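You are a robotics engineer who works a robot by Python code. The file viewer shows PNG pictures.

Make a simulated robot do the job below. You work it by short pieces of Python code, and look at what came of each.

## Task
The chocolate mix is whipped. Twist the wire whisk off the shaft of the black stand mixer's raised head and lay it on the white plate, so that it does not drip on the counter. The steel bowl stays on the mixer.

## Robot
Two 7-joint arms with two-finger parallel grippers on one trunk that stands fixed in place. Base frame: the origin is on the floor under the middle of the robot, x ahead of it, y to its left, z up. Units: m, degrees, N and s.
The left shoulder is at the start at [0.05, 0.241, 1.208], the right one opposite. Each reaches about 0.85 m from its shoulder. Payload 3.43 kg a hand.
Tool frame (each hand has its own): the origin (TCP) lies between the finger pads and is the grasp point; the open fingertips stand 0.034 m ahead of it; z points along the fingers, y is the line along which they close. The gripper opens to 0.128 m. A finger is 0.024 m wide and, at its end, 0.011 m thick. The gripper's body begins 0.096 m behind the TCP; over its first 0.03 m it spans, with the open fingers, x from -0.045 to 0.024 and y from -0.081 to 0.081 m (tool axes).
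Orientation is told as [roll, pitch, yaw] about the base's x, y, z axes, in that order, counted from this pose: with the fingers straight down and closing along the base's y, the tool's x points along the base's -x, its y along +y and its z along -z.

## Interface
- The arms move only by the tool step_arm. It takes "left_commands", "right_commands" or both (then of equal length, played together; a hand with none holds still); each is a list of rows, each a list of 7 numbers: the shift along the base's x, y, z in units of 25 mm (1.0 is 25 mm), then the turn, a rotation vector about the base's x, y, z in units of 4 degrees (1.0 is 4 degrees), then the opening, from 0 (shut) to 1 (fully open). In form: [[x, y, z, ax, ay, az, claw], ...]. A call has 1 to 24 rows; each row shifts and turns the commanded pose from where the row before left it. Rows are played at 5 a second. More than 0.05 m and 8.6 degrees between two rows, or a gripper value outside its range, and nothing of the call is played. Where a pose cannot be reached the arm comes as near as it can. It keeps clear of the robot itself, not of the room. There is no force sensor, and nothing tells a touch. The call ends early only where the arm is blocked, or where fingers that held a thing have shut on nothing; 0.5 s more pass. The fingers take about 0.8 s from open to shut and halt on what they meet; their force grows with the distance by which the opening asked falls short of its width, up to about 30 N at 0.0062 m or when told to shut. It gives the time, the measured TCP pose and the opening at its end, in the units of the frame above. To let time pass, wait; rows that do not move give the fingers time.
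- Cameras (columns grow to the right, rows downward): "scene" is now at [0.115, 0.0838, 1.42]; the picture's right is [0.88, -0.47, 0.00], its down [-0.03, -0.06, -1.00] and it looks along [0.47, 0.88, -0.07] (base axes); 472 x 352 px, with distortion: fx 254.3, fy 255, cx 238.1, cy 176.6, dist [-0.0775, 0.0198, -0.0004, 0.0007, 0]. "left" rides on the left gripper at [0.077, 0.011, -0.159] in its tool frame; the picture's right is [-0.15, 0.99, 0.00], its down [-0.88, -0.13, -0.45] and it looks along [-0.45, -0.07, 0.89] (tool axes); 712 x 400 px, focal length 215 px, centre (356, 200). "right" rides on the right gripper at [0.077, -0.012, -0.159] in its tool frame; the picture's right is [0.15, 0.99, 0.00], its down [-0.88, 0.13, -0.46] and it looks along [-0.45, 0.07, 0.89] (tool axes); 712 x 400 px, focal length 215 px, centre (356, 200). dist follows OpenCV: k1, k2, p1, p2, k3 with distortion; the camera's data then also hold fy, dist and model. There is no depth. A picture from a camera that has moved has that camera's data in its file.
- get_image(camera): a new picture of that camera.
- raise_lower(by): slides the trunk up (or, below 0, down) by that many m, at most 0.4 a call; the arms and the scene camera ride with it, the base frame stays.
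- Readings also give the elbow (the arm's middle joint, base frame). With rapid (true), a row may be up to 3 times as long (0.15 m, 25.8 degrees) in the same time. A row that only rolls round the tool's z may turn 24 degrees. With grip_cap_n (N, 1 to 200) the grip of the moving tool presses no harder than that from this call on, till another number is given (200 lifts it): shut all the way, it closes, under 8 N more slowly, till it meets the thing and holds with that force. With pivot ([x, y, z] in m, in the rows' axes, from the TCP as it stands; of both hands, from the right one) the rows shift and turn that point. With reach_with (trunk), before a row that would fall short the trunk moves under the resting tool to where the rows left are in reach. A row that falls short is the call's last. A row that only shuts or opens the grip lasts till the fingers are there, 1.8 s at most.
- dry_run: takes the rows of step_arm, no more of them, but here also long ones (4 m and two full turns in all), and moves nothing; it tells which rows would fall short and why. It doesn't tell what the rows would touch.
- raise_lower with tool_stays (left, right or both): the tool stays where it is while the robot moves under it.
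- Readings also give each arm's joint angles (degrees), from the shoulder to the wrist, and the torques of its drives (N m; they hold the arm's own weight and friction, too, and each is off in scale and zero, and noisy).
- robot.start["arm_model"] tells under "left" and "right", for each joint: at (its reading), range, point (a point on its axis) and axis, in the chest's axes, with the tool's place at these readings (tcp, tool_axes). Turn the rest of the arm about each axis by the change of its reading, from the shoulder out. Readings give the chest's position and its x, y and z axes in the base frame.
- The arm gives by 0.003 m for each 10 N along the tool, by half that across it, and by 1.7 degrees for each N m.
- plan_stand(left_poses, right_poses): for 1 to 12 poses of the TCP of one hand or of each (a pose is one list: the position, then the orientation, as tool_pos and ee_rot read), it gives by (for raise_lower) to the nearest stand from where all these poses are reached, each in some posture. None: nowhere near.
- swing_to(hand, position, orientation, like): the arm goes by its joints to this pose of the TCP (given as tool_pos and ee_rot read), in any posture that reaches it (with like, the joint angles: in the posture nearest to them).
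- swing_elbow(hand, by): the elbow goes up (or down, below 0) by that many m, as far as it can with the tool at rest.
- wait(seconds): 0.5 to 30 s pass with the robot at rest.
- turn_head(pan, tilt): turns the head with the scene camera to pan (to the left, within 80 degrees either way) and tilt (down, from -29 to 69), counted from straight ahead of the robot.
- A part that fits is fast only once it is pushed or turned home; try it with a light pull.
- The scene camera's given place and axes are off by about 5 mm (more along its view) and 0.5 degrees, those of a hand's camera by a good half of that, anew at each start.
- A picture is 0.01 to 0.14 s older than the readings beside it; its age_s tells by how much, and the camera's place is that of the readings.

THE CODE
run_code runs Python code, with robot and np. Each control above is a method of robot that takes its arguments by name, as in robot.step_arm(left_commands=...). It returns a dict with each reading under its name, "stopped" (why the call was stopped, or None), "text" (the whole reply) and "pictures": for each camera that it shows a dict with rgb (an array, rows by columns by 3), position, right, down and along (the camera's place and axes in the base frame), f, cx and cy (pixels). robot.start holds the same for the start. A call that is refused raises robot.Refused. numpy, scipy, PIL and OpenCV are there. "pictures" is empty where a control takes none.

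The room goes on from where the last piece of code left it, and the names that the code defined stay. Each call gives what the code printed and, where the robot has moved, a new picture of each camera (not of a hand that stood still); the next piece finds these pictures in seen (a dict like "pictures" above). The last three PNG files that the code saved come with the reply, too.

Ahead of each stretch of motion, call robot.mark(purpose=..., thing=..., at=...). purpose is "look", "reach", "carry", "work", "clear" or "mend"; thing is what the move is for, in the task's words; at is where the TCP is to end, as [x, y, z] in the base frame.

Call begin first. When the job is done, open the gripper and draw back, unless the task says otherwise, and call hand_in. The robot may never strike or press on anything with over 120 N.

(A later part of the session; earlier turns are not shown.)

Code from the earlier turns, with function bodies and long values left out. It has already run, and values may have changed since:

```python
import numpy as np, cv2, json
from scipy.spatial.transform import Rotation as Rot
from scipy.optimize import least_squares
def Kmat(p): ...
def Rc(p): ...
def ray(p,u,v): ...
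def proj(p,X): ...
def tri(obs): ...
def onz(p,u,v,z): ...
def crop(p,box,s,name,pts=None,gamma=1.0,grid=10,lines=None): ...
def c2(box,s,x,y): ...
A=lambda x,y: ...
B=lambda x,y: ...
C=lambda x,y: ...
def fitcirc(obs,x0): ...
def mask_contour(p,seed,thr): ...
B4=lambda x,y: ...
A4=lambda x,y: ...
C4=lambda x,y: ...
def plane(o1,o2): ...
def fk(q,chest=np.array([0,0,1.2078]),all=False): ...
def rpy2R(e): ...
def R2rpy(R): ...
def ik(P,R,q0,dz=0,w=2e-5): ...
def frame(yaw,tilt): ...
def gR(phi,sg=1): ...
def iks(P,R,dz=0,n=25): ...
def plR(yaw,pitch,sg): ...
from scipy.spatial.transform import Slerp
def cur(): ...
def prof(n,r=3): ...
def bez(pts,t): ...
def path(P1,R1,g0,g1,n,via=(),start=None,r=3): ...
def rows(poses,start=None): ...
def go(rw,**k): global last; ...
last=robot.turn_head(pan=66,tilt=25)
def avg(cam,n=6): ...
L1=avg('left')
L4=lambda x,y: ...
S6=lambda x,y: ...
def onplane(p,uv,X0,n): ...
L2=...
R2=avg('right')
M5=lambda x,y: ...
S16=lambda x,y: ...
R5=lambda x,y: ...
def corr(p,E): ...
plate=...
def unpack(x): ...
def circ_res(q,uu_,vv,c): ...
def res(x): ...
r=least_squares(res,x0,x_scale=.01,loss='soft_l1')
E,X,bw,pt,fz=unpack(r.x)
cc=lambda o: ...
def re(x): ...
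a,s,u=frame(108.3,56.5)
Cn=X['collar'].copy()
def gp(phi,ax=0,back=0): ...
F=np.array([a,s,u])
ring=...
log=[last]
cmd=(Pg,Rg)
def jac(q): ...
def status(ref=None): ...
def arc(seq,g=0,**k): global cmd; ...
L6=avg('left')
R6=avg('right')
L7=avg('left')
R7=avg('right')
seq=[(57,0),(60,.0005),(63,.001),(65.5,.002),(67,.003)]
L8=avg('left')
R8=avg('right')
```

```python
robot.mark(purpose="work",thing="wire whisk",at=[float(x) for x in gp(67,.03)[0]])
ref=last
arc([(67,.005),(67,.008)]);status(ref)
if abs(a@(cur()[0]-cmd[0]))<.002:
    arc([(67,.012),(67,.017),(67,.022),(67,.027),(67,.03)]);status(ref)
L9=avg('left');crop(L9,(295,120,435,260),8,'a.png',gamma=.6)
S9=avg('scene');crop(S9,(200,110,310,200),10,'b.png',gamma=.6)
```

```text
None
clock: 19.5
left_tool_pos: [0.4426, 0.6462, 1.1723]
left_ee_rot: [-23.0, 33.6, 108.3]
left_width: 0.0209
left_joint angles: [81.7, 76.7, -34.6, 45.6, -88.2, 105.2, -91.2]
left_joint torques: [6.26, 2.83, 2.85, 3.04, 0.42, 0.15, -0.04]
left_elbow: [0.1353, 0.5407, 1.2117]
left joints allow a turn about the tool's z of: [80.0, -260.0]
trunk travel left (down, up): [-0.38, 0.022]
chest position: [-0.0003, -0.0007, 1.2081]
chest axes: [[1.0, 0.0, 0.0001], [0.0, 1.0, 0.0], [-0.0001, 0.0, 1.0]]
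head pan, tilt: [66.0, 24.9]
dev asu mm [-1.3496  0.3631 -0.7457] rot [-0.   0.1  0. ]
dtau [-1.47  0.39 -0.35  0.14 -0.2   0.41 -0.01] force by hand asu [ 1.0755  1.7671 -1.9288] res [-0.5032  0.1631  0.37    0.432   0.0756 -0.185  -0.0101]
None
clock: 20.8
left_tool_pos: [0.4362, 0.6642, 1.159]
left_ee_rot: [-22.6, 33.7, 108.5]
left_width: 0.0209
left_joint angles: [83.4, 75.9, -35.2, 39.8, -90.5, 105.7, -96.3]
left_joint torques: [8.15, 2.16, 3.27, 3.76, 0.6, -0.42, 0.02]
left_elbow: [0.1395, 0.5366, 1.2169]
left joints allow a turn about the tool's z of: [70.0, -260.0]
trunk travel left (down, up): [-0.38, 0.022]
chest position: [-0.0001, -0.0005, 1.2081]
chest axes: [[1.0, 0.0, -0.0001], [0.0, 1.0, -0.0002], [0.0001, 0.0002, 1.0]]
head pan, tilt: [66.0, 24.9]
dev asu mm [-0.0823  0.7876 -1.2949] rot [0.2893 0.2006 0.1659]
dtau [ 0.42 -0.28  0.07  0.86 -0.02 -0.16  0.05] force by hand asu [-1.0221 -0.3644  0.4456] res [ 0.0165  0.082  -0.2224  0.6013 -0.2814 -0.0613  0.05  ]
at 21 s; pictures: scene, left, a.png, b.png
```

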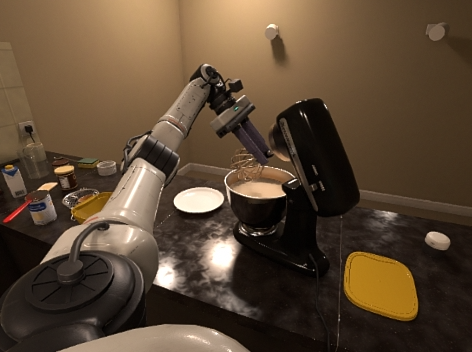

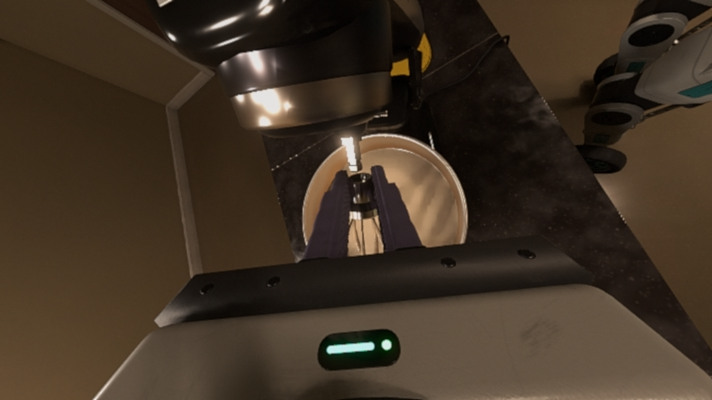

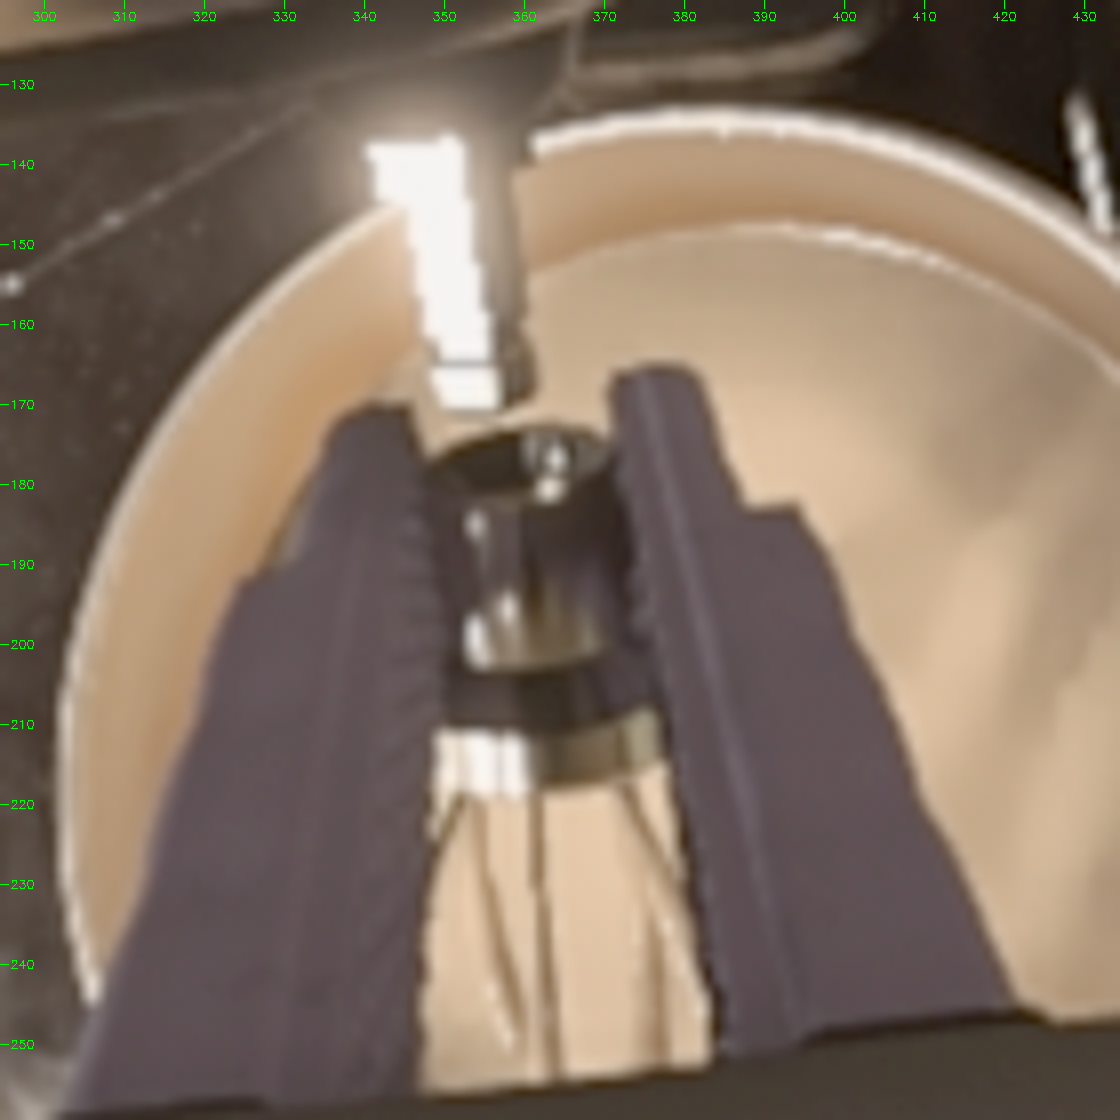

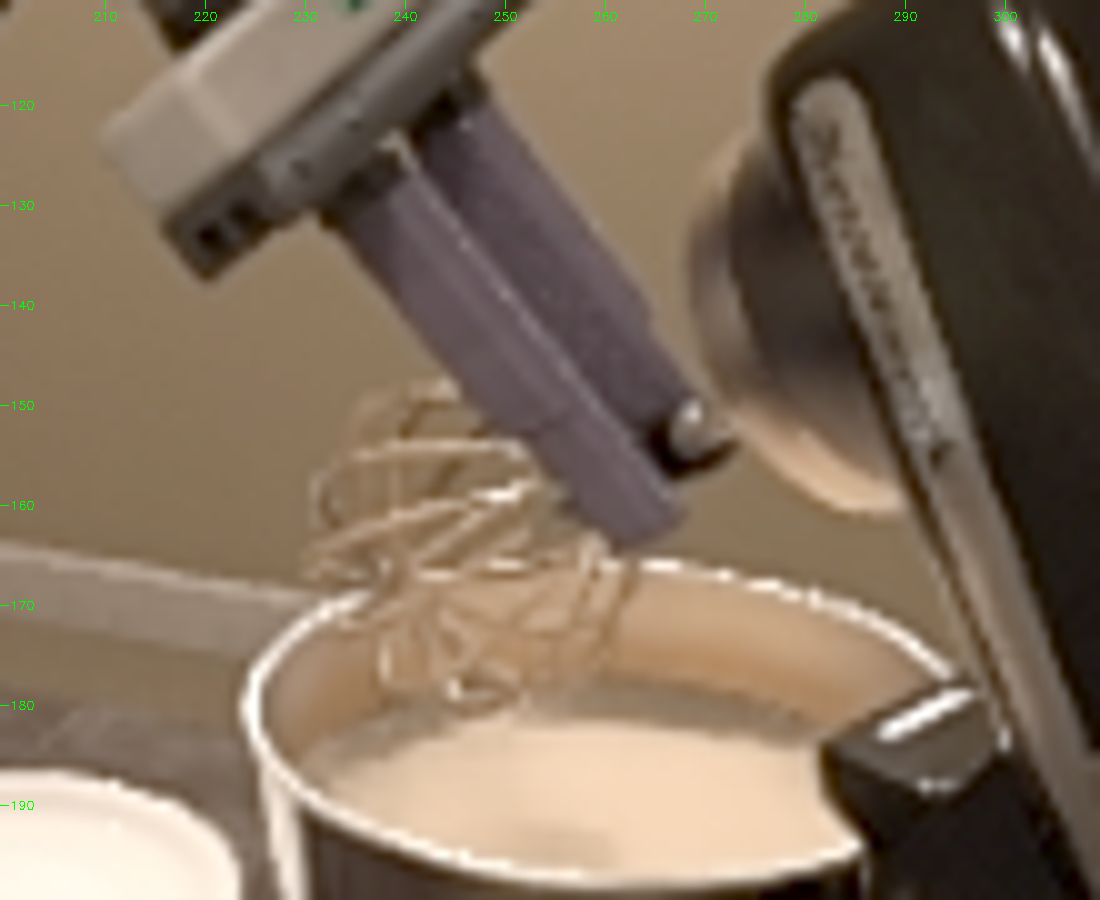

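```python
Pn,Rn=cur()
Wc=np.array([-.0178,0,.0165])  # collar top in the tool frame
def prof_pts(p,uvs):
    q=corr(p,E);out=[];ax=X['tip']-Cn;ax/=np.linalg.norm(ax)
    for uv in uvs:
        o,d=ray(q,*uv);t=np.linalg.lstsq(np.c_[ax,-d],o-Cn,rcond=None)[0];out.append((t[0],np.linalg.norm(Cn+t[0]*ax-o-t[1]*d)))
    return np.array(out)
e8=lambda x,y:c2((315,90),8,x,y)
print(prof_pts(L1,[e8(*q) for q in [(225,570),(150,680),(108,850),(122,1000),(165,1070),(225,1112),(560,520),(680,700),(755,900),(740,1020),(690,1070)]]))
print(prof_pts(L2,[M5(*q)[1:] for q in [(480,835),(438,930),(450,1020),(490,1065),(730,820),(783,920),(775,1000),(740,1045)]]))
wp=[(-.025,.011),(0,.0185),(.008,.0185),(.02,.029),(.035,.039),(.05,.0455),(.065,.048),(.08,.046),(.092,.039),(.1,.025),(.104,.01)]
th=np.linspace(0,2*np.pi,24,endpoint=False)
Wp=np.array([Wc+[-x,r*np.cos(t),r*np.sin(t)] for x,r in wp for t in th])
def box(x,y,z,n=4): return np.array(np.meshgrid(np.linspace(*x,n),np.linspace(*y,n),np.linspace(*z,n))).reshape(3,-1).T
def Fp(w): return np.r_[box((-.012,.012),(-w/2-.011,w/2+.011),(0,.034)),box((-.012,.012),(-w/2-.017,w/2+.017),(-.09,.003))]
Bp=np.r_[box((-.045,.024),(-.081,.081),(-.15,-.09)),box((.05,.105),(-.015,.037),(-.2,-.145)),box((-.045,.045),(-.045,.045),(-.28,-.15))]
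def dbowl(Q): return np.hypot(np.maximum(0,np.linalg.norm(Q[:,:2]-bw[:2],axis=1)-bw[3]-.003),np.maximum(0,Q[:,2]-bw[2]-.003)).min()
def drim(Q): return np.hypot(np.linalg.norm(Q[:,:2]-bw[:2],axis=1)-bw[3],np.maximum(0,Q[:,2]-bw[2])).min()
def dhead(Q):
    Y=(Q-Cn)@F.T;f=lambda l,h:np.linalg.norm(np.maximum(0,np.maximum(np.array(l)-Y,Y-np.array(h))),axis=1).min()
    return min(f((-.2,-.09,-.25),(-.075,.045,.08)),f((-.08,-.075,-.04),(-.042,.035,.07)))
def placeR(yaw,pitch,tilt):
    R=plR(yaw,pitch,-1);y=np.radians(yaw);return Rot.from_rotvec(np.radians(tilt)*np.array([np.cos(y),np.sin(y),0])).as_matrix()@R
q=np.array(last['left_joint angles'])
for yaw,pitch,tilt in [(25,45,0),(25,45,6),(25,45,10),(25,48,10),(30,48,8),(25,45,14)]:
    R=placeR(yaw,pitch,tilt);mid=R@(Wc+[-.042,0,0]);P=np.r_[pt[:2]-mid[:2],.872-(Wp@R.T)[:,2].min()]
    qq,e,el=ik(P,R,q)
    print(yaw,pitch,tilt,P,R[2,0].round(2),'finger clr',[round((Fp(w)@R.T+P)[:,2].min()-.872,4) for w in(.021,.035)],'bowl',dbowl(Bp@R.T+P).round(3),qq.round(0),round(e,4))
Rq=placeR(27,45,8);mid=Rq@(Wc+[-.042,0,0]);Pq=np.r_[pt[:2]-mid[:2],.872+.055-(Wp@Rq.T)[:,2].min()]
fw=np.r_[a[:2]/np.linalg.norm(a[:2]),0]
ps=path(Pq,Rq,0,0,16,via=[cmd[0]+.08*fw+[0,0,.005],Pq+[0,-.01,.17]],start=cmd)
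for p,R,g in ps: print(p,'rim',drim(np.r_[Wp,Fp(.021)]@R.T+p).round(3),'body-bowl',dbowl(Bp@R.T+p).round(3),'head',dhead(np.r_[Bp,Fp(.021)]@R.T+p).round(3),'sleeve top asu',F@(p+R@(Wc+[.025,0,0])-Cn))
rw=rows(ps,start=cmd);print(robot.dry_run(left_commands=rw)['text'])
```

```text
[[0.0115 0.0233]
 [0.0251 0.0366]
 [0.0495 0.0478]
 [0.0755 0.051 ]
 [0.0911 0.0469]
 [0.1033 0.0388]
 [0.0106 0.0241]
 [0.0383 0.0395]
 [0.0714 0.0498]
 [0.0943 0.0473]
 [0.1055 0.0392]]
[[0.024  0.0329]
 [0.0507 0.0491]
 [0.0825 0.0506]
 [0.1037 0.041 ]
 [0.0263 0.0378]
 [0.0579 0.0522]
 [0.0868 0.0498]
 [0.1055 0.0389]]
25 45 0 [0.3414 0.8884 0.9317] 0.0 finger clr [np.float64(0.0204), np.float64(0.0155)] bowl 0.054 [   6.   74.   15.   26.  -82.   53. -143.] 0.0001
25 45 6 [0.3417 0.8876 0.9227] -0.1 finger clr [np.float64(0.0104), np.float64(0.0055)] bowl 0.045 [  37.   89.  -75.   37.  -19.   32. -153.] 0.0001
25 45 10 [0.3418 0.8873 0.9165] -0.17 finger clr [np.float64(0.0038), np.float64(-0.0011)] bowl 0.04 [  43.   91.  -83.   42.  -21.   26. -153.] 0.0001
25 48 10 [0.3424 0.8875 0.917 ] -0.17 finger clr [np.float64(0.0039), np.float64(-0.0007)] bowl 0.035 [  39.   90.  -75.   40.  -34.   30. -144.] 0.0001
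30 48 8 [0.3476 0.8892 0.9201] -0.14 finger clr [np.float64(0.0071), np.float64(0.0025)] bowl 0.021 [  40.   89.  -73.   41.  -43.   29. -131.] 0.0001
25 45 14 [0.3418 0.8874 0.9111] -0.24 finger clr [np.float64(-0.0019), np.float64(-0.0067)] bowl 0.036 [  47.   91.  -88.   46.  -26.   20. -151.] 0.0001
[0.435  0.6701 1.1603] rim 0.03 body-bowl 0.123 head 0.047 sleeve top asu [0.0107 0.0001 0.0035]
[0.4314 0.6804 1.1606] rim 0.022 body-bowl 0.125 head 0.055 sleeve top asu [0.0201 0.     0.0097]
[0.4252 0.6969 1.1604] rim 0.012 body-bowl 0.128 head 0.068 sleeve top asu [0.0356 0.0003 0.0191]
[0.4172 0.7172 1.1589] rim 0.006 body-bowl 0.132 head 0.083 sleeve top asu [0.0555 0.0012 0.0298]
[0.4084 0.7382 1.1557] rim 0.014 body-bowl 0.137 head 0.089 sleeve top asu [0.0771 0.0024 0.0397]
[0.3993 0.7596 1.1505] rim 0.029 body-bowl 0.139 head 0.096 sleeve top asu [0.1001 0.0039 0.0482]
[0.39   0.7808 1.143 ] rim 0.044 body-bowl 0.136 head 0.104 sleeve top asu [0.1243 0.0056 0.0548]
[0.3809 0.8013 1.1329] rim 0.039 body-bowl 0.13 head 0.107 sleeve top asu [0.1494 0.0073 0.0589]
[0.3722 0.8208 1.1199] rim 0.039 body-bowl 0.125 head 0.113 sleeve top asu [0.1751 0.0091 0.06  ]
[0.3641 0.8387 1.1037] rim 0.052 body-bowl 0.121 head 0.121 sleeve top asu [0.2012 0.0106 0.0575]
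[0.3571 0.8545 1.0839] rim 0.07 body-bowl 0.117 head 0.132 sleeve top asu [0.2273 0.0119 0.0509]
[0.3513 0.8679 1.0603] rim 0.086 body-bowl 0.108 head 0.147 sleeve top asu [0.2532 0.0128 0.0397]
[0.347  0.8783 1.0326] rim 0.097 body-bowl 0.083 head 0.163 sleeve top asu [0.2787 0.0132 0.0232]
[0.3447 0.8846 1.0053] rim 0.101 body-bowl 0.061 head 0.177 sleeve top asu [0.2999 0.0131 0.0046]
[0.344  0.8872 0.9852] rim 0.102 body-bowl 0.044 head 0.187 sleeve top asu [ 0.3137  0.0127 -0.0104]
[0.3439 0.888  0.9746] rim 0.102 body-bowl 0.038 head 0.192 sleeve top asu [ 0.3204  0.0125 -0.0187]
every row is in reach
at 21 s; pictures: scene
```

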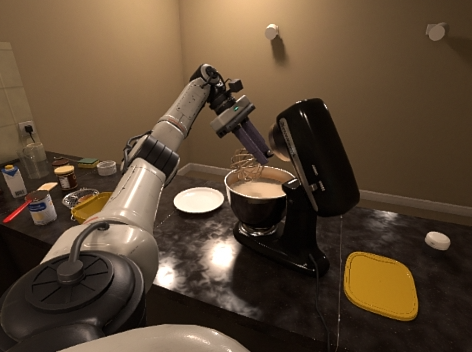

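```python
wp=[(-.025,.011),(0,.0185),(.008,.021),(.025,.036),(.038,.043),(.05,.048),(.068,.0515),(.083,.049),(.095,.041),(.102,.027),(.105,.01)]
Wp=np.array([Wc+[-x,r*np.cos(t),r*np.sin(t)] for x,r in wp for t in th])
Rq=placeR(24,45,8);mid=Rq@(Wc+[-.044,0,0]);Pq=np.r_[pt[:2]-mid[:2],.872+.05-(Wp@Rq.T)[:,2].min()]
sl=Slerp([0,1],Rot.from_matrix([cmd[1],Rq]))
ps=[(bez([cmd[0],cmd[0]+.07*fw+[0,0,.035],Pq+[0,-.01,.18],Pq],t),sl(1-(1-min(t,1))**2.5).as_matrix(),0) for t in prof(16)]
cl=[]
for p,R,g in ps:
    cl.append([drim(np.r_[Wp,Fp(.021)]@R.T+p),dbowl(Bp@R.T+p),dhead(np.r_[Bp,Fp(.021)]@R.T+p)]);print(p,np.array(cl[-1]),F@(p+R@(Wc+[.025,0,0])-Cn),((Fp(.021)@R.T+p-Cn)@a).min().round(4))
rw=rows(ps,start=cmd);t=robot.dry_run(left_commands=rw)['text'];print(t)
if t.startswith('every') and np.min(cl)>.022:
    robot.mark(purpose="carry",thing="wire whisk",at=[float(x) for x in Pq])
    go(rw);cmd=ps[-1][:2];status()
    LA=avg('left');LA['cam']=0;SA=avg('scene');SA['cam']=1;RA=avg('right');RA['cam']=2;phA=cur()
    crop(LA,(220,100,500,280),5,'a.png',gamma=1,grid=20)
    crop(SA,(150,140,250,230),11,'b.png',gamma=.8)
    crop(RA,(600,110,712,215),10,'c.png',gamma=.8)
```

```text
[0.4352 0.6695 1.1622] [0.0283 0.1245 0.0445] [ 0.0095 -0.0001  0.0046] 0.0006
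[0.4319 0.6788 1.1658] [0.0251 0.1299 0.0479] [ 0.0168 -0.0004  0.0129] 0.0001
[0.426  0.694  1.1695] [0.0208 0.1363 0.0563] [ 0.0298 -0.0004  0.0249] 0.0027
[0.4181 0.7132 1.1713] [0.028  0.1417 0.0703] [0.0477 0.0002 0.038 ] 0.0103
[0.4093 0.7336 1.17  ] [0.0408 0.1439 0.0689] [0.0682 0.0015 0.0494] 0.0224
[0.4    0.7546 1.1657] [0.0527 0.1382 0.0686] [0.0908 0.0031 0.0588] 0.0382
[0.3904 0.7757 1.158 ] [0.0606 0.1301 0.0737] [0.1152 0.0051 0.0656] 0.0572
[0.3809 0.7964 1.1469] [0.0507 0.1226 0.0814] [0.1409 0.0072 0.0692] 0.0788
[0.3717 0.8162 1.1323] [0.0483 0.1167 0.0897] [0.1676 0.0094 0.0693] 0.1024
[0.3632 0.8345 1.1139] [0.0573 0.1136 0.1042] [0.1949 0.0115 0.0653] 0.1274
[0.3557 0.8508 1.0917] [0.0721 0.11   0.1236] [0.2224 0.0133 0.0568] 0.1533
[0.3495 0.8646 1.0654] [0.0841 0.095  0.1453] [0.2496 0.0148 0.0434] 0.1796
[0.3449 0.8754 1.0349] [0.0931 0.0775 0.1667] [0.2763 0.0157 0.0245] 0.2056
[0.3424 0.8819 1.0054] [0.0985 0.0606 0.1844] [0.2984 0.016  0.0037] 0.2275
[0.3416 0.8845 0.9839] [0.1012 0.0493 0.1959] [ 0.3126  0.0159 -0.0127] 0.2417
[0.3415 0.8854 0.9726] [0.102  0.046  0.2015] [ 0.3195  0.0157 -0.0216] 0.2486
every row is in reach
at 21 s; pictures: scene
```

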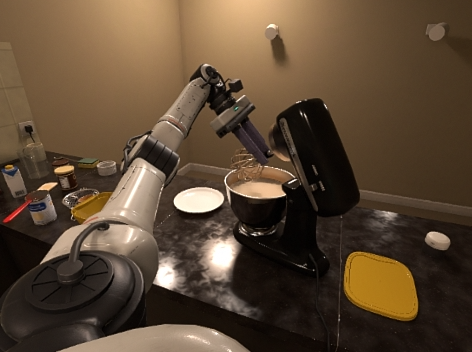

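```python
robot.mark(purpose="carry",thing="wire whisk",at=[float(x) for x in Pq])
go(rw);cmd=ps[-1][:2];status()
LA=avg('left');LA['cam']=0;SA=avg('scene');SA['cam']=1;RA=avg('right');RA['cam']=2;phA=cur()
crop(LA,(220,100,500,280),5,'a.png',gamma=1,grid=20)
crop(SA,(150,140,250,230),11,'b.png',gamma=.8)
crop(RA,(600,110,712,215),10,'c.png',gamma=.8)
```

```text
None
clock: 24.5
left_tool_pos: [0.3425, 0.8854, 0.9717]
left_ee_rot: [-44.9, -7.9, 114.1]
left_width: 0.0209
left_joint angles: [67.0, 95.6, -91.9, 45.2, -42.8, 34.0, -139.8]
left_joint torques: [3.34, 8.31, 4.79, -2.04, 0.15, -1.0, 0.01]
left_elbow: [0.0386, 0.555, 1.212]
left joints allow a turn about the tool's z of: [30.0, -320.0]
trunk travel left (down, up): [-0.38, 0.022]
chest position: [-0.0001, -0.0005, 1.2081]
chest axes: [[1.0, 0.0, -0.0001], [0.0, 1.0, -0.0002], [0.0001, 0.0002, 1.0]]
head pan, tilt: [66.0, 24.9]
dev asu mm [ 0.2898 -0.9208 -0.9012] rot [0.011  0.1094 0.1438]
at 24 s; pictures: scene, left, a.png, b.png, c.png
```

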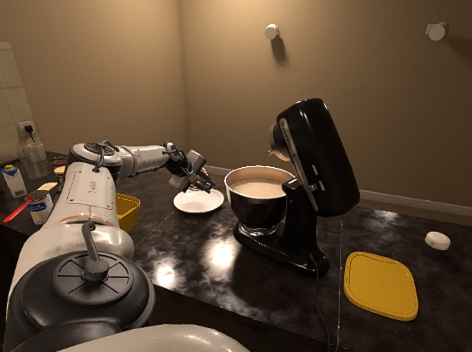

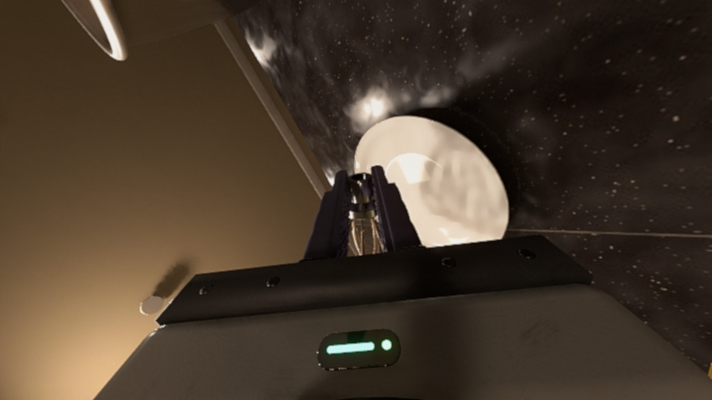

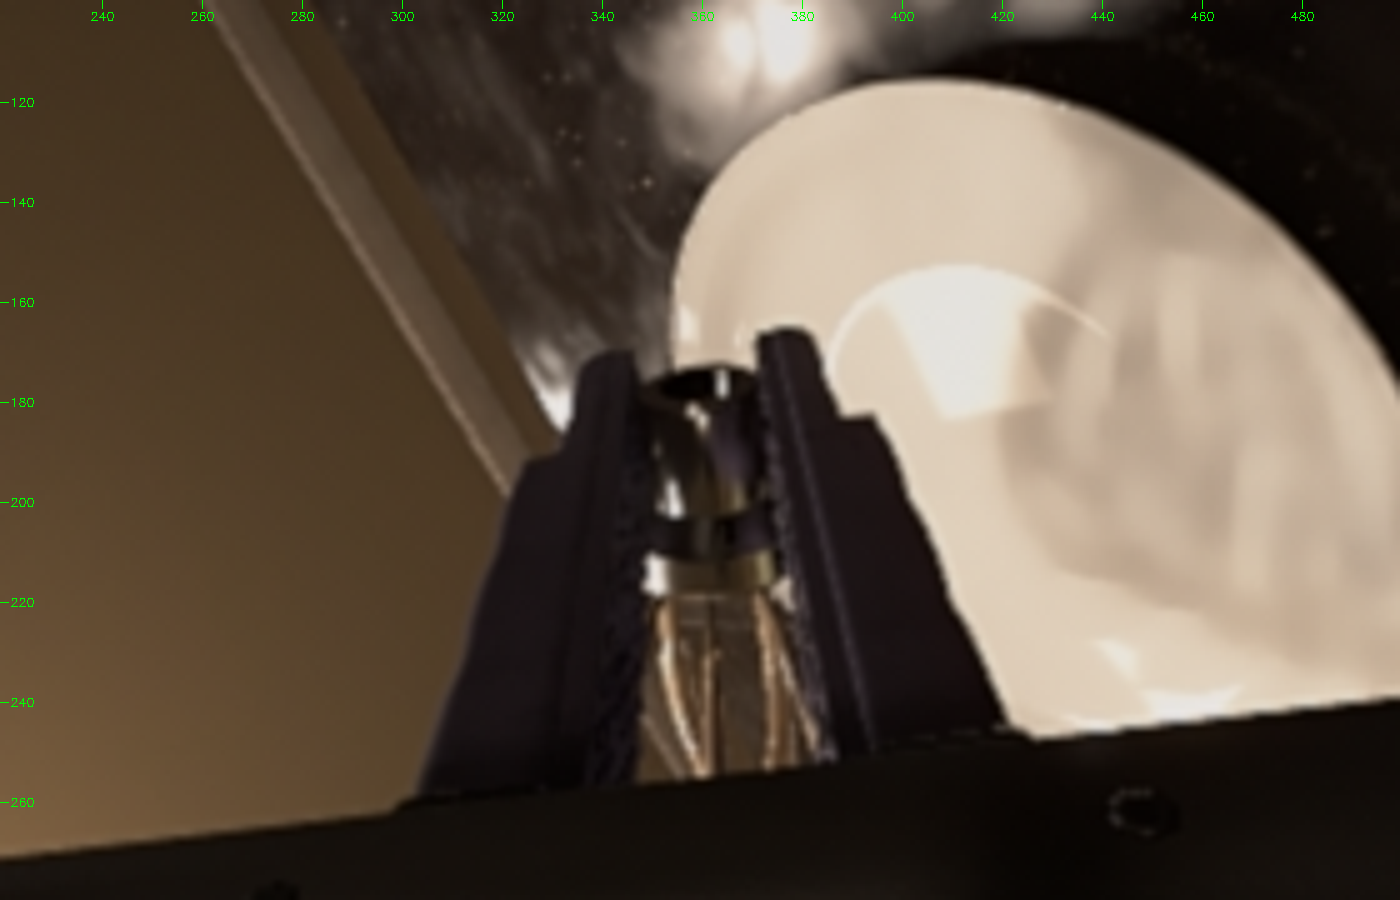

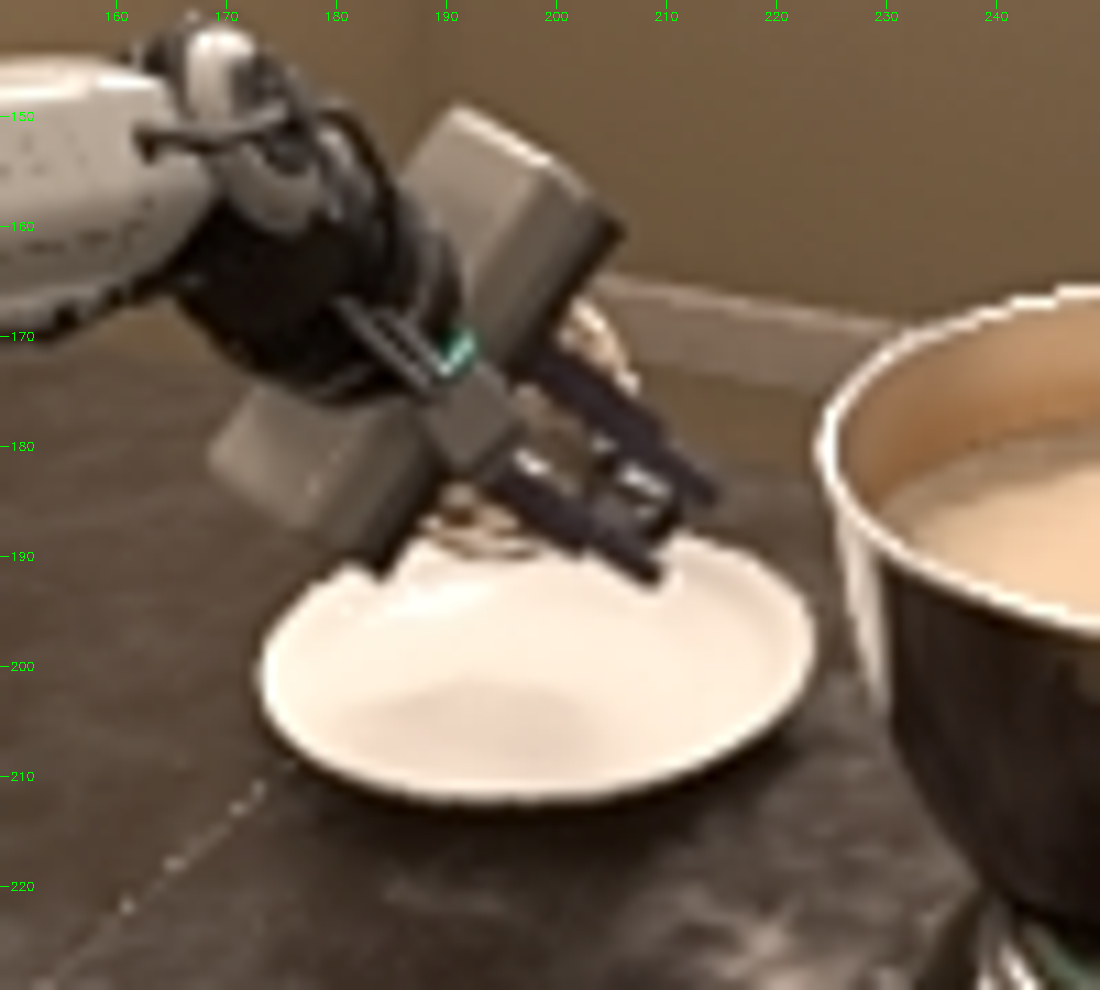

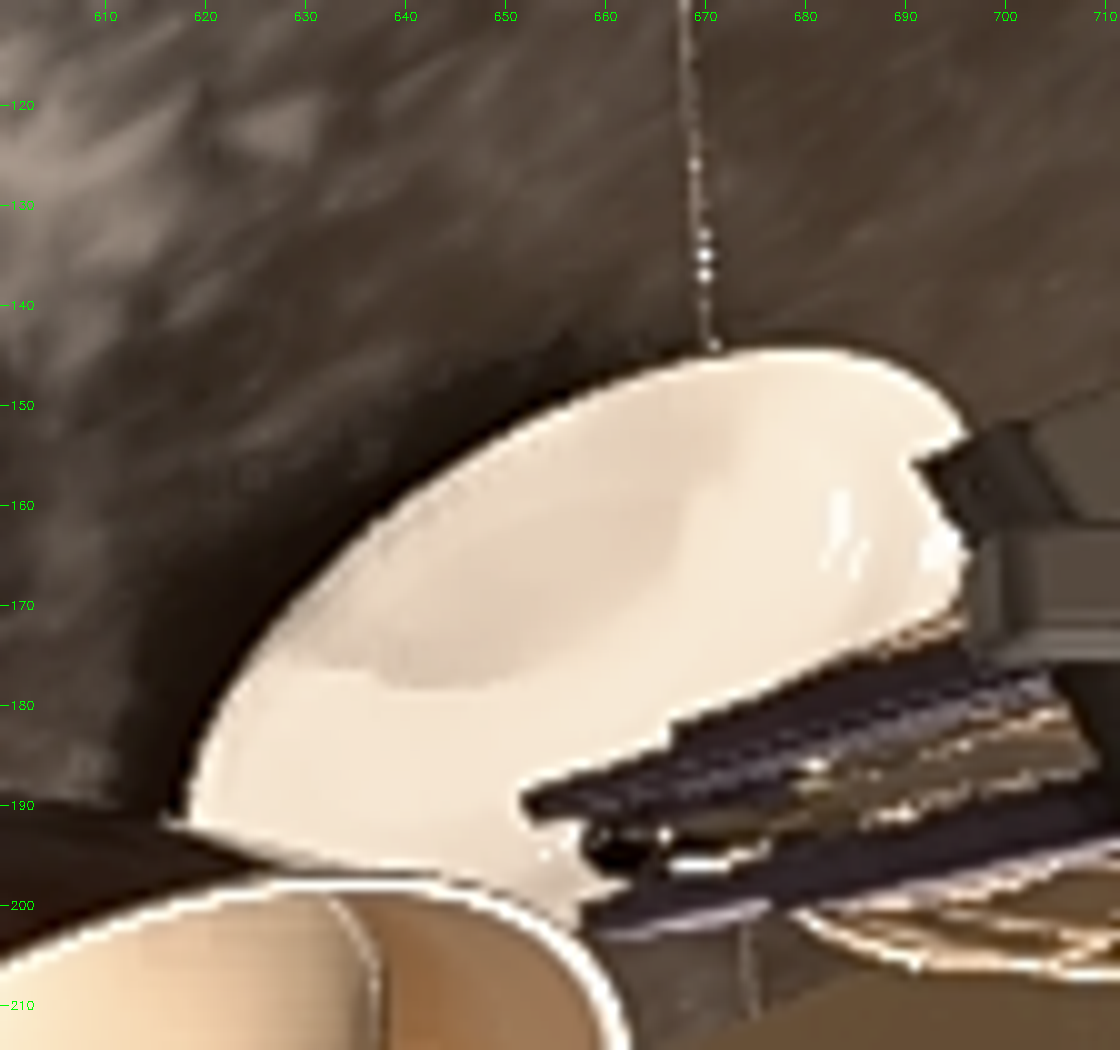

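```python
N5=lambda x,y:(LA,*c2((220,100),5,x,y))
g=LA['rgb'].astype(float).mean(2)
ex=[]
for v in (190,205,220,232):
    row=g[v,490:530];i=np.where(row>90)[0].max();ex.append((LA,490+i+(row[i]-90)/(row[i]-row[i+1]),v))
plate+= [N5(671,330),N5(682,240),N5(730,160),N5(820,98),N5(930,77),N5(1060,98),N5(1180,155),N5(1290,238),N5(1380,350)]+ex
r=least_squares(res,r.x,x_scale=.01,loss='soft_l1');E,X,bw,pt,fz=unpack(r.x)
print(E,pt,np.sqrt(np.diag(np.linalg.inv(r.jac.T@r.jac)))[-6:-2])
qa=corr(LA,E)
inner=[N5(832,365),N5(845,328),N5(880,290),N5(920,269),N5(965,264),N5(1020,277),N5(1070,302),N5(1108,335)]
ri_=least_squares(lambda x:[circ_res(qa,U,V,[pt[0],pt[1],x[0],x[1]]) for _,U,V in inner],[.87,.05]);print('inner',ri_.x,ri_.fun)
# counter height from the seam
seamA=[(LA,x,220+int(np.argmax(g[220:248,x]))) for x in (560,620,700)];print([q[1:] for q in seamA])
for z in (.85,.86,.87,.88):
    p1,p2=[onz(*cc(C4(*q)),z) for q in [(650,20),(1035,565)]];n=np.cross(p2-p1,[0,0,1]);n/=np.linalg.norm(n)
    e1,e2=[onz(*cc(C4(*q)),z) for q in [(820,722),(1240,420)]];m=np.cross(e2-e1,[0,0,1]);m/=np.linalg.norm(m)
    print(z,[round((onz(*cc(q),z)-p1)@n,4) for q in seamA],[round((onz(*cc(q),z)-e1)@m,4) for q in (N5(310,5),N5(550,420))])
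ex_,ey_=np.eye(3)[:2]
crop(LA,(330,90,550,260),6,'a.png',gamma=1.5,grid=20,lines=[proj(qa,ring(pt[:3],pt[3],ex_,ey_)),proj(qa,ring(np.r_[pt[:2],ri_.x[0]],ri_.x[1],ex_,ey_))])
```

```text
[[-0.0022  0.0012  0.0014 -0.0024 -0.0031  0.0001]
 [ 0.0016 -0.0019 -0.0038 -0.0025  0.004  -0.005 ]
 [-0.     -0.0005 -0.0002  0.0015 -0.0033 -0.005 ]] [0.3281 0.952  0.8793 0.1007] [0.0009 0.0021 0.0022 0.0009]
inner [0.8652 0.0532] [ 0.3842  0.256   0.052  -0.7861 -1.0147 -0.3922  0.2215  1.3996]
[(560, 231), (620, 233), (700, 235)]
0.85 [np.float64(-0.0013), np.float64(-0.0016), np.float64(-0.0013)] [np.float64(0.0151), np.float64(0.0147)]
0.86 [np.float64(-0.0002), np.float64(-0.0005), np.float64(-0.0002)] [np.float64(0.0086), np.float64(0.0083)]
0.87 [np.float64(0.0009), np.float64(0.0007), np.float64(0.0009)] [np.float64(0.0022), np.float64(0.0018)]
0.88 [np.float64(0.002), np.float64(0.0018), np.float64(0.0021)] [np.float64(-0.0043), np.float64(-0.0046)]
at 24 s; pictures: a.png
```

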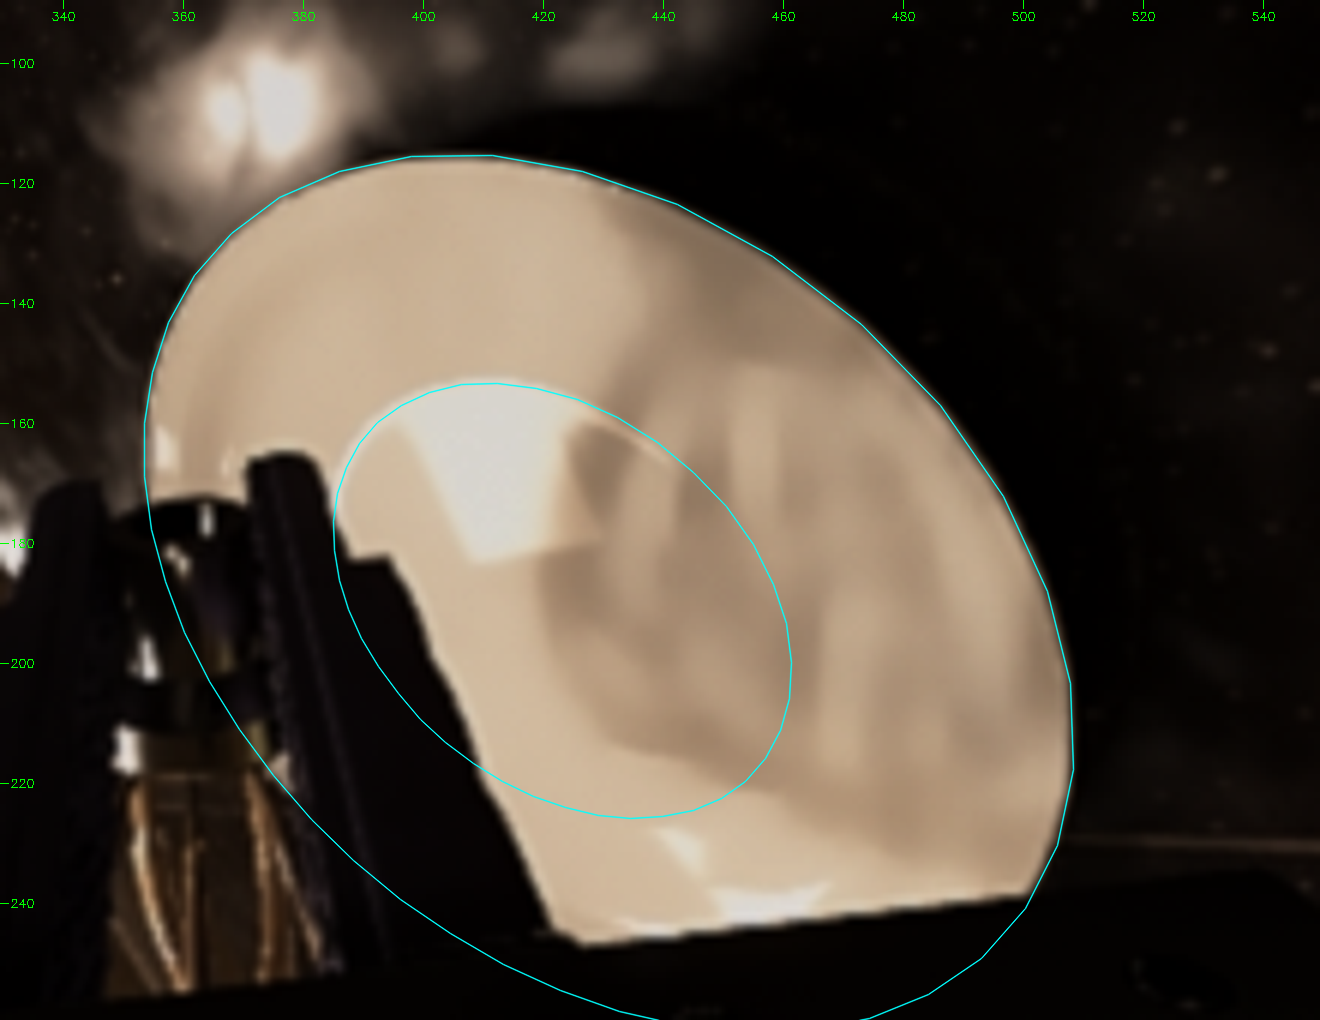

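```python
mid=Rq@(Wc+[-.038,0,0]);Pd=np.r_[pt[:2]-mid[:2],.8655-(Wp@Rq.T)[:,2].min()]
Pd[:2]-=.004*np.array([np.cos(np.radians(24)),np.sin(np.radians(24))])
for w in(.021,.035):
    Q=Fp(w)@Rq.T+Pd;i=Q[:,2].argmin();print(Q[i],np.linalg.norm(Q[i,:2]-pt[:2]))
print(Pd,(Bp@Rq.T+Pd)[:,2].min(),dbowl(Bp@Rq.T+Pd))
ps=[(cmd[0]+(Pd-cmd[0])*t,Rq,0) for t in (.1,.27,.46,.63,.77,.87,.93,.97,1)]
rw=rows(ps,start=cmd);t=robot.dry_run(left_commands=rw)['text'];print(t)
if t.startswith('every'):
    robot.mark(purpose="carry",thing="wire whisk",at=[float(x) for x in Pd])
    ref=last;go(rw);cmd=ps[-1][:2];status(ref)
    LB=avg('left');SB=avg('scene')
    crop(LB,(305,140,425,260),8,'a.png',gamma=.7);crop(LA,(305,140,425,260),8,'b.png',gamma=.7)
    crop(SB,(150,140,250,230),11,'c.png',gamma=.8)
```

```text
[0.3477 0.8914 0.8756] 0.06366940276470845
[0.3428 0.89   0.8707] 0.06371146849092844
[0.337  0.8936 0.9161] 0.9190733433530672 0.05253053462599479
every row is in reach
None
clock: 26.7
left_tool_pos: [0.3373, 0.8927, 0.9164]
left_ee_rot: [-45.3, -8.8, 114.1]
left_width: 0.0209
left_joint angles: [61.1, 88.7, -103.8, 36.0, -11.8, 30.4, -160.1]
left_joint torques: [3.4, 9.05, 2.35, -3.04, 0.1, 0.08, 0.28]
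left_elbow: [0.0722, 0.5508, 1.1901]
left joints allow a turn about the tool's z of: [10.0, -330.0]
trunk travel left (down, up): [-0.38, 0.022]
chest position: [0.0, -0.0008, 1.2085]
chest axes: [[1.0, 0.0, 0.0001], [0.0, 1.0, 0.0004], [-0.0001, -0.0004, 1.0]]
head pan, tilt: [66.0, 24.9]
dev asu mm [-0.989  -0.025  -0.3086] rot [-0.2104 -0.8257 -0.0719]
dtau [ 0.06  0.74 -2.44 -1.   -0.05  1.08  0.27] force by hand asu [ 0.1738  3.3156 -0.6205] res [ 1.1817 -0.3438 -1.3526 -0.8483  0.2867  0.8508  0.2699]
at 27 s; pictures: scene, left, a.png, b.png, c.png
```

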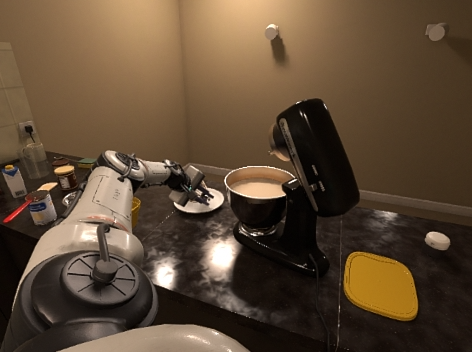

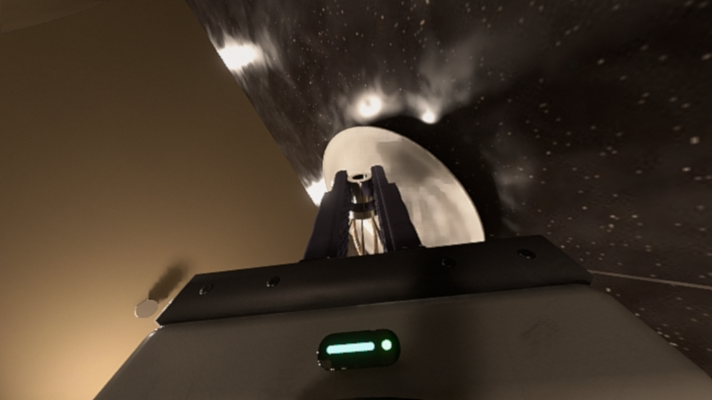

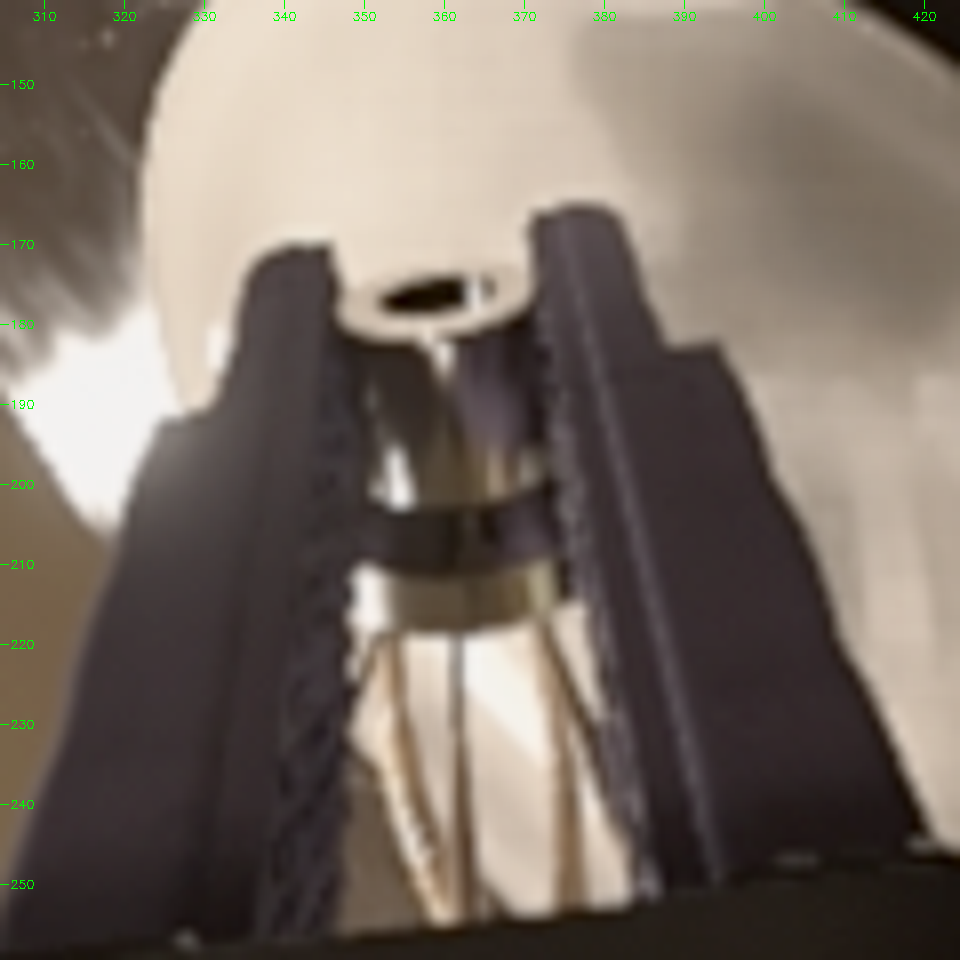

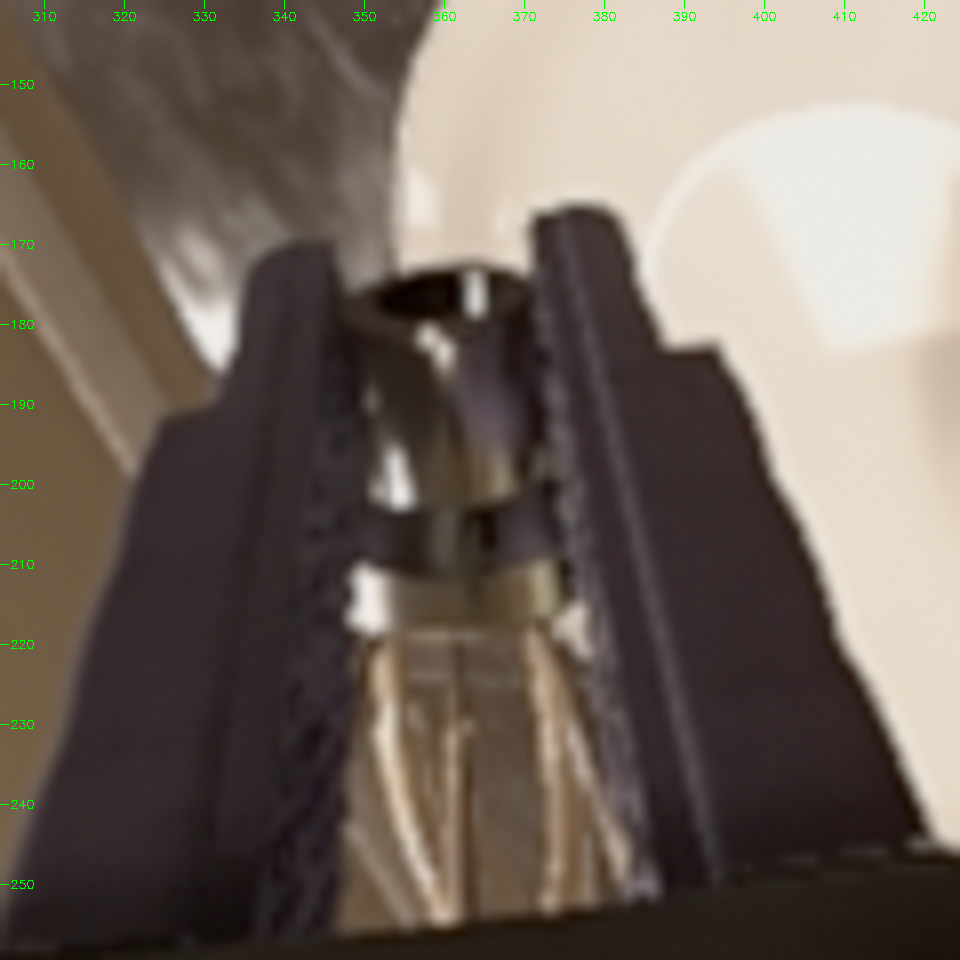

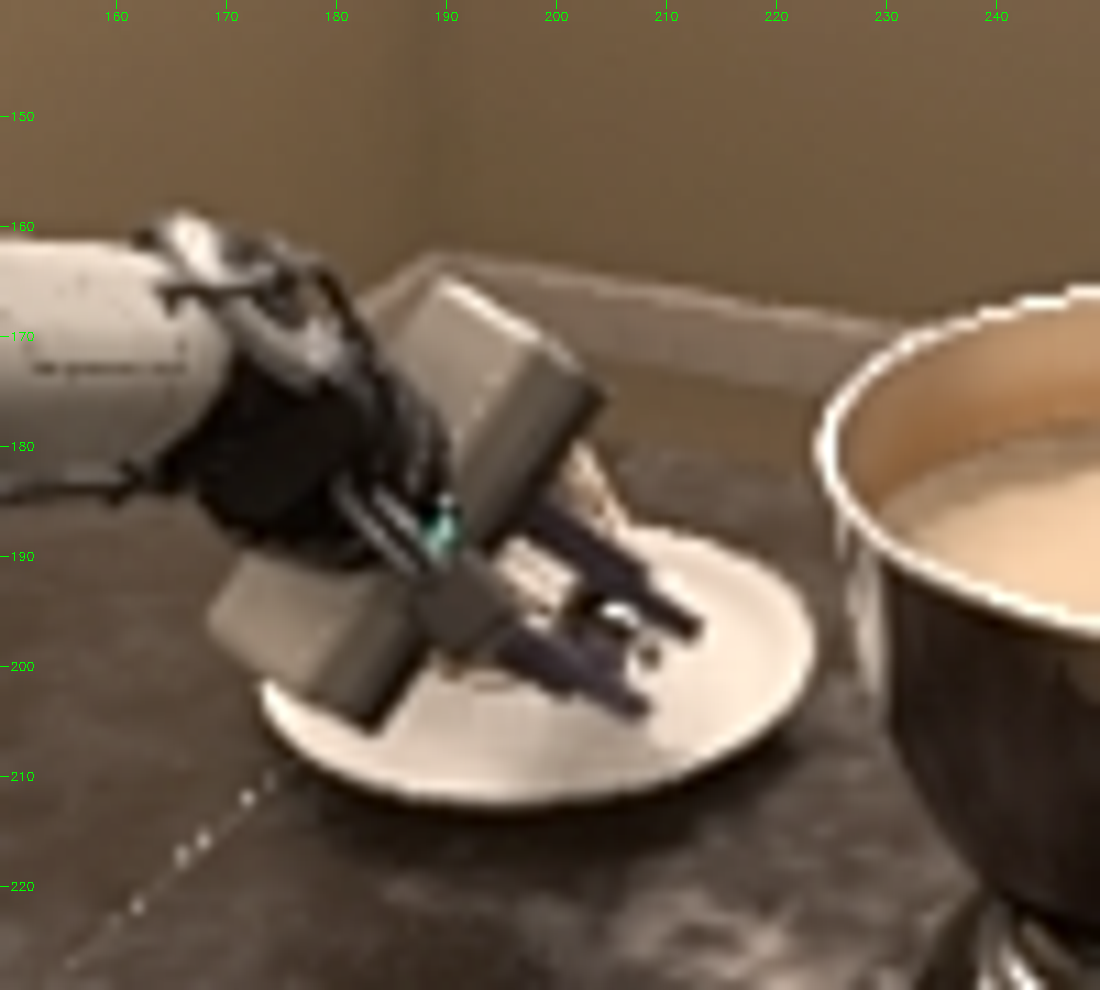

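```python
zt=Rq[:,2];xt=Rq[:,0];up=np.array([0,0,1.])
Pr=Pd+.001*up
ps=[(Pr,Rq,.2),(Pr,Rq,.25),(Pr,Rq,.25),(Pr,Rq,.25)]
for d,g in [(.003,.26),(.007,.28),(.012,.31),(.018,.34),(.026,.38),(.036,.42),(.048,.46),(.062,.5),(.078,.56)]:
    ps.append((Pr-d*zt+min(d*.15,.004)*xt,Rq,g))
Pm=ps[-1][0];Pe=Pm-.06*zt+np.array([-.02,-.04,.09])
for t in (.13,.28,.45,.62,.78,.92,1): ps.append((bez([Pm,Pm-.06*zt,Pe],t),Rq,.56+.44*t))
print(Pe,min(dbowl(np.r_[Bp,Fp(g*.128)]@R.T+p) for p,R,g in ps),[round((Fp(g*.128)@R.T+p)[:,2].min(),3) for p,R,g in ps])
rw=rows(ps,start=cmd);t=robot.dry_run(left_commands=rw)['text'];print(t)
if t.startswith('every'):
    robot.mark(purpose="clear",thing="wire whisk",at=[float(x) for x in Pe])
    go(rw);cmd=ps[-1][:2]
    LC=avg('left');SC=avg('scene');RC=avg('right')
    crop(SC,(150,140,250,230),11,'a.png',gamma=.8);crop(RC,(600,110,712,215),10,'b.png',gamma=.8);crop(LC,(280,140,500,280),6,'c.png',gamma=.8,grid=20)
```

```text
[0.235  0.7979 1.1032] 0.05253053462599479 [np.float64(0.875), np.float64(0.873), np.float64(0.873), np.float64(0.873), np.float64(0.874), np.float64(0.876), np.float64(0.878), np.float64(0.881), np.float64(0.885), np.float64(0.89), np.float64(0.896), np.float64(0.904), np.float64(0.913), np.float64(0.922), np.float64(0.935), np.float64(0.952), np.float64(0.971), np.float64(0.992), np.float64(1.013), np.float64(1.025)]
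every row is in reach
None
clock: 31.3
left_tool_pos: [0.2342, 0.7963, 1.1036]
left_ee_rot: [-44.6, -8.2, 113.8]
left_width: 0.1281
left_joint angles: [50.3, 132.2, -76.5, 86.2, -43.4, 32.6, -127.9]
left_joint torques: [-0.82, 9.6, 5.68, -2.85, 0.2, -0.67, -0.04]
left_elbow: [-0.0959, 0.4852, 1.3353]
left joints allow a turn about the tool's z of: [60.0, -360.0]
trunk travel left (down, up): [-0.38, 0.022]
chest position: [0.0001, -0.0006, 1.2081]
chest axes: [[1.0, 0.0, 0.0], [0.0, 1.0, 0.0002], [0.0, -0.0002, 1.0]]
head pan, tilt: [66.0, 24.9]
at 31 s; pictures: scene, left, a.png, b.png, c.png
```

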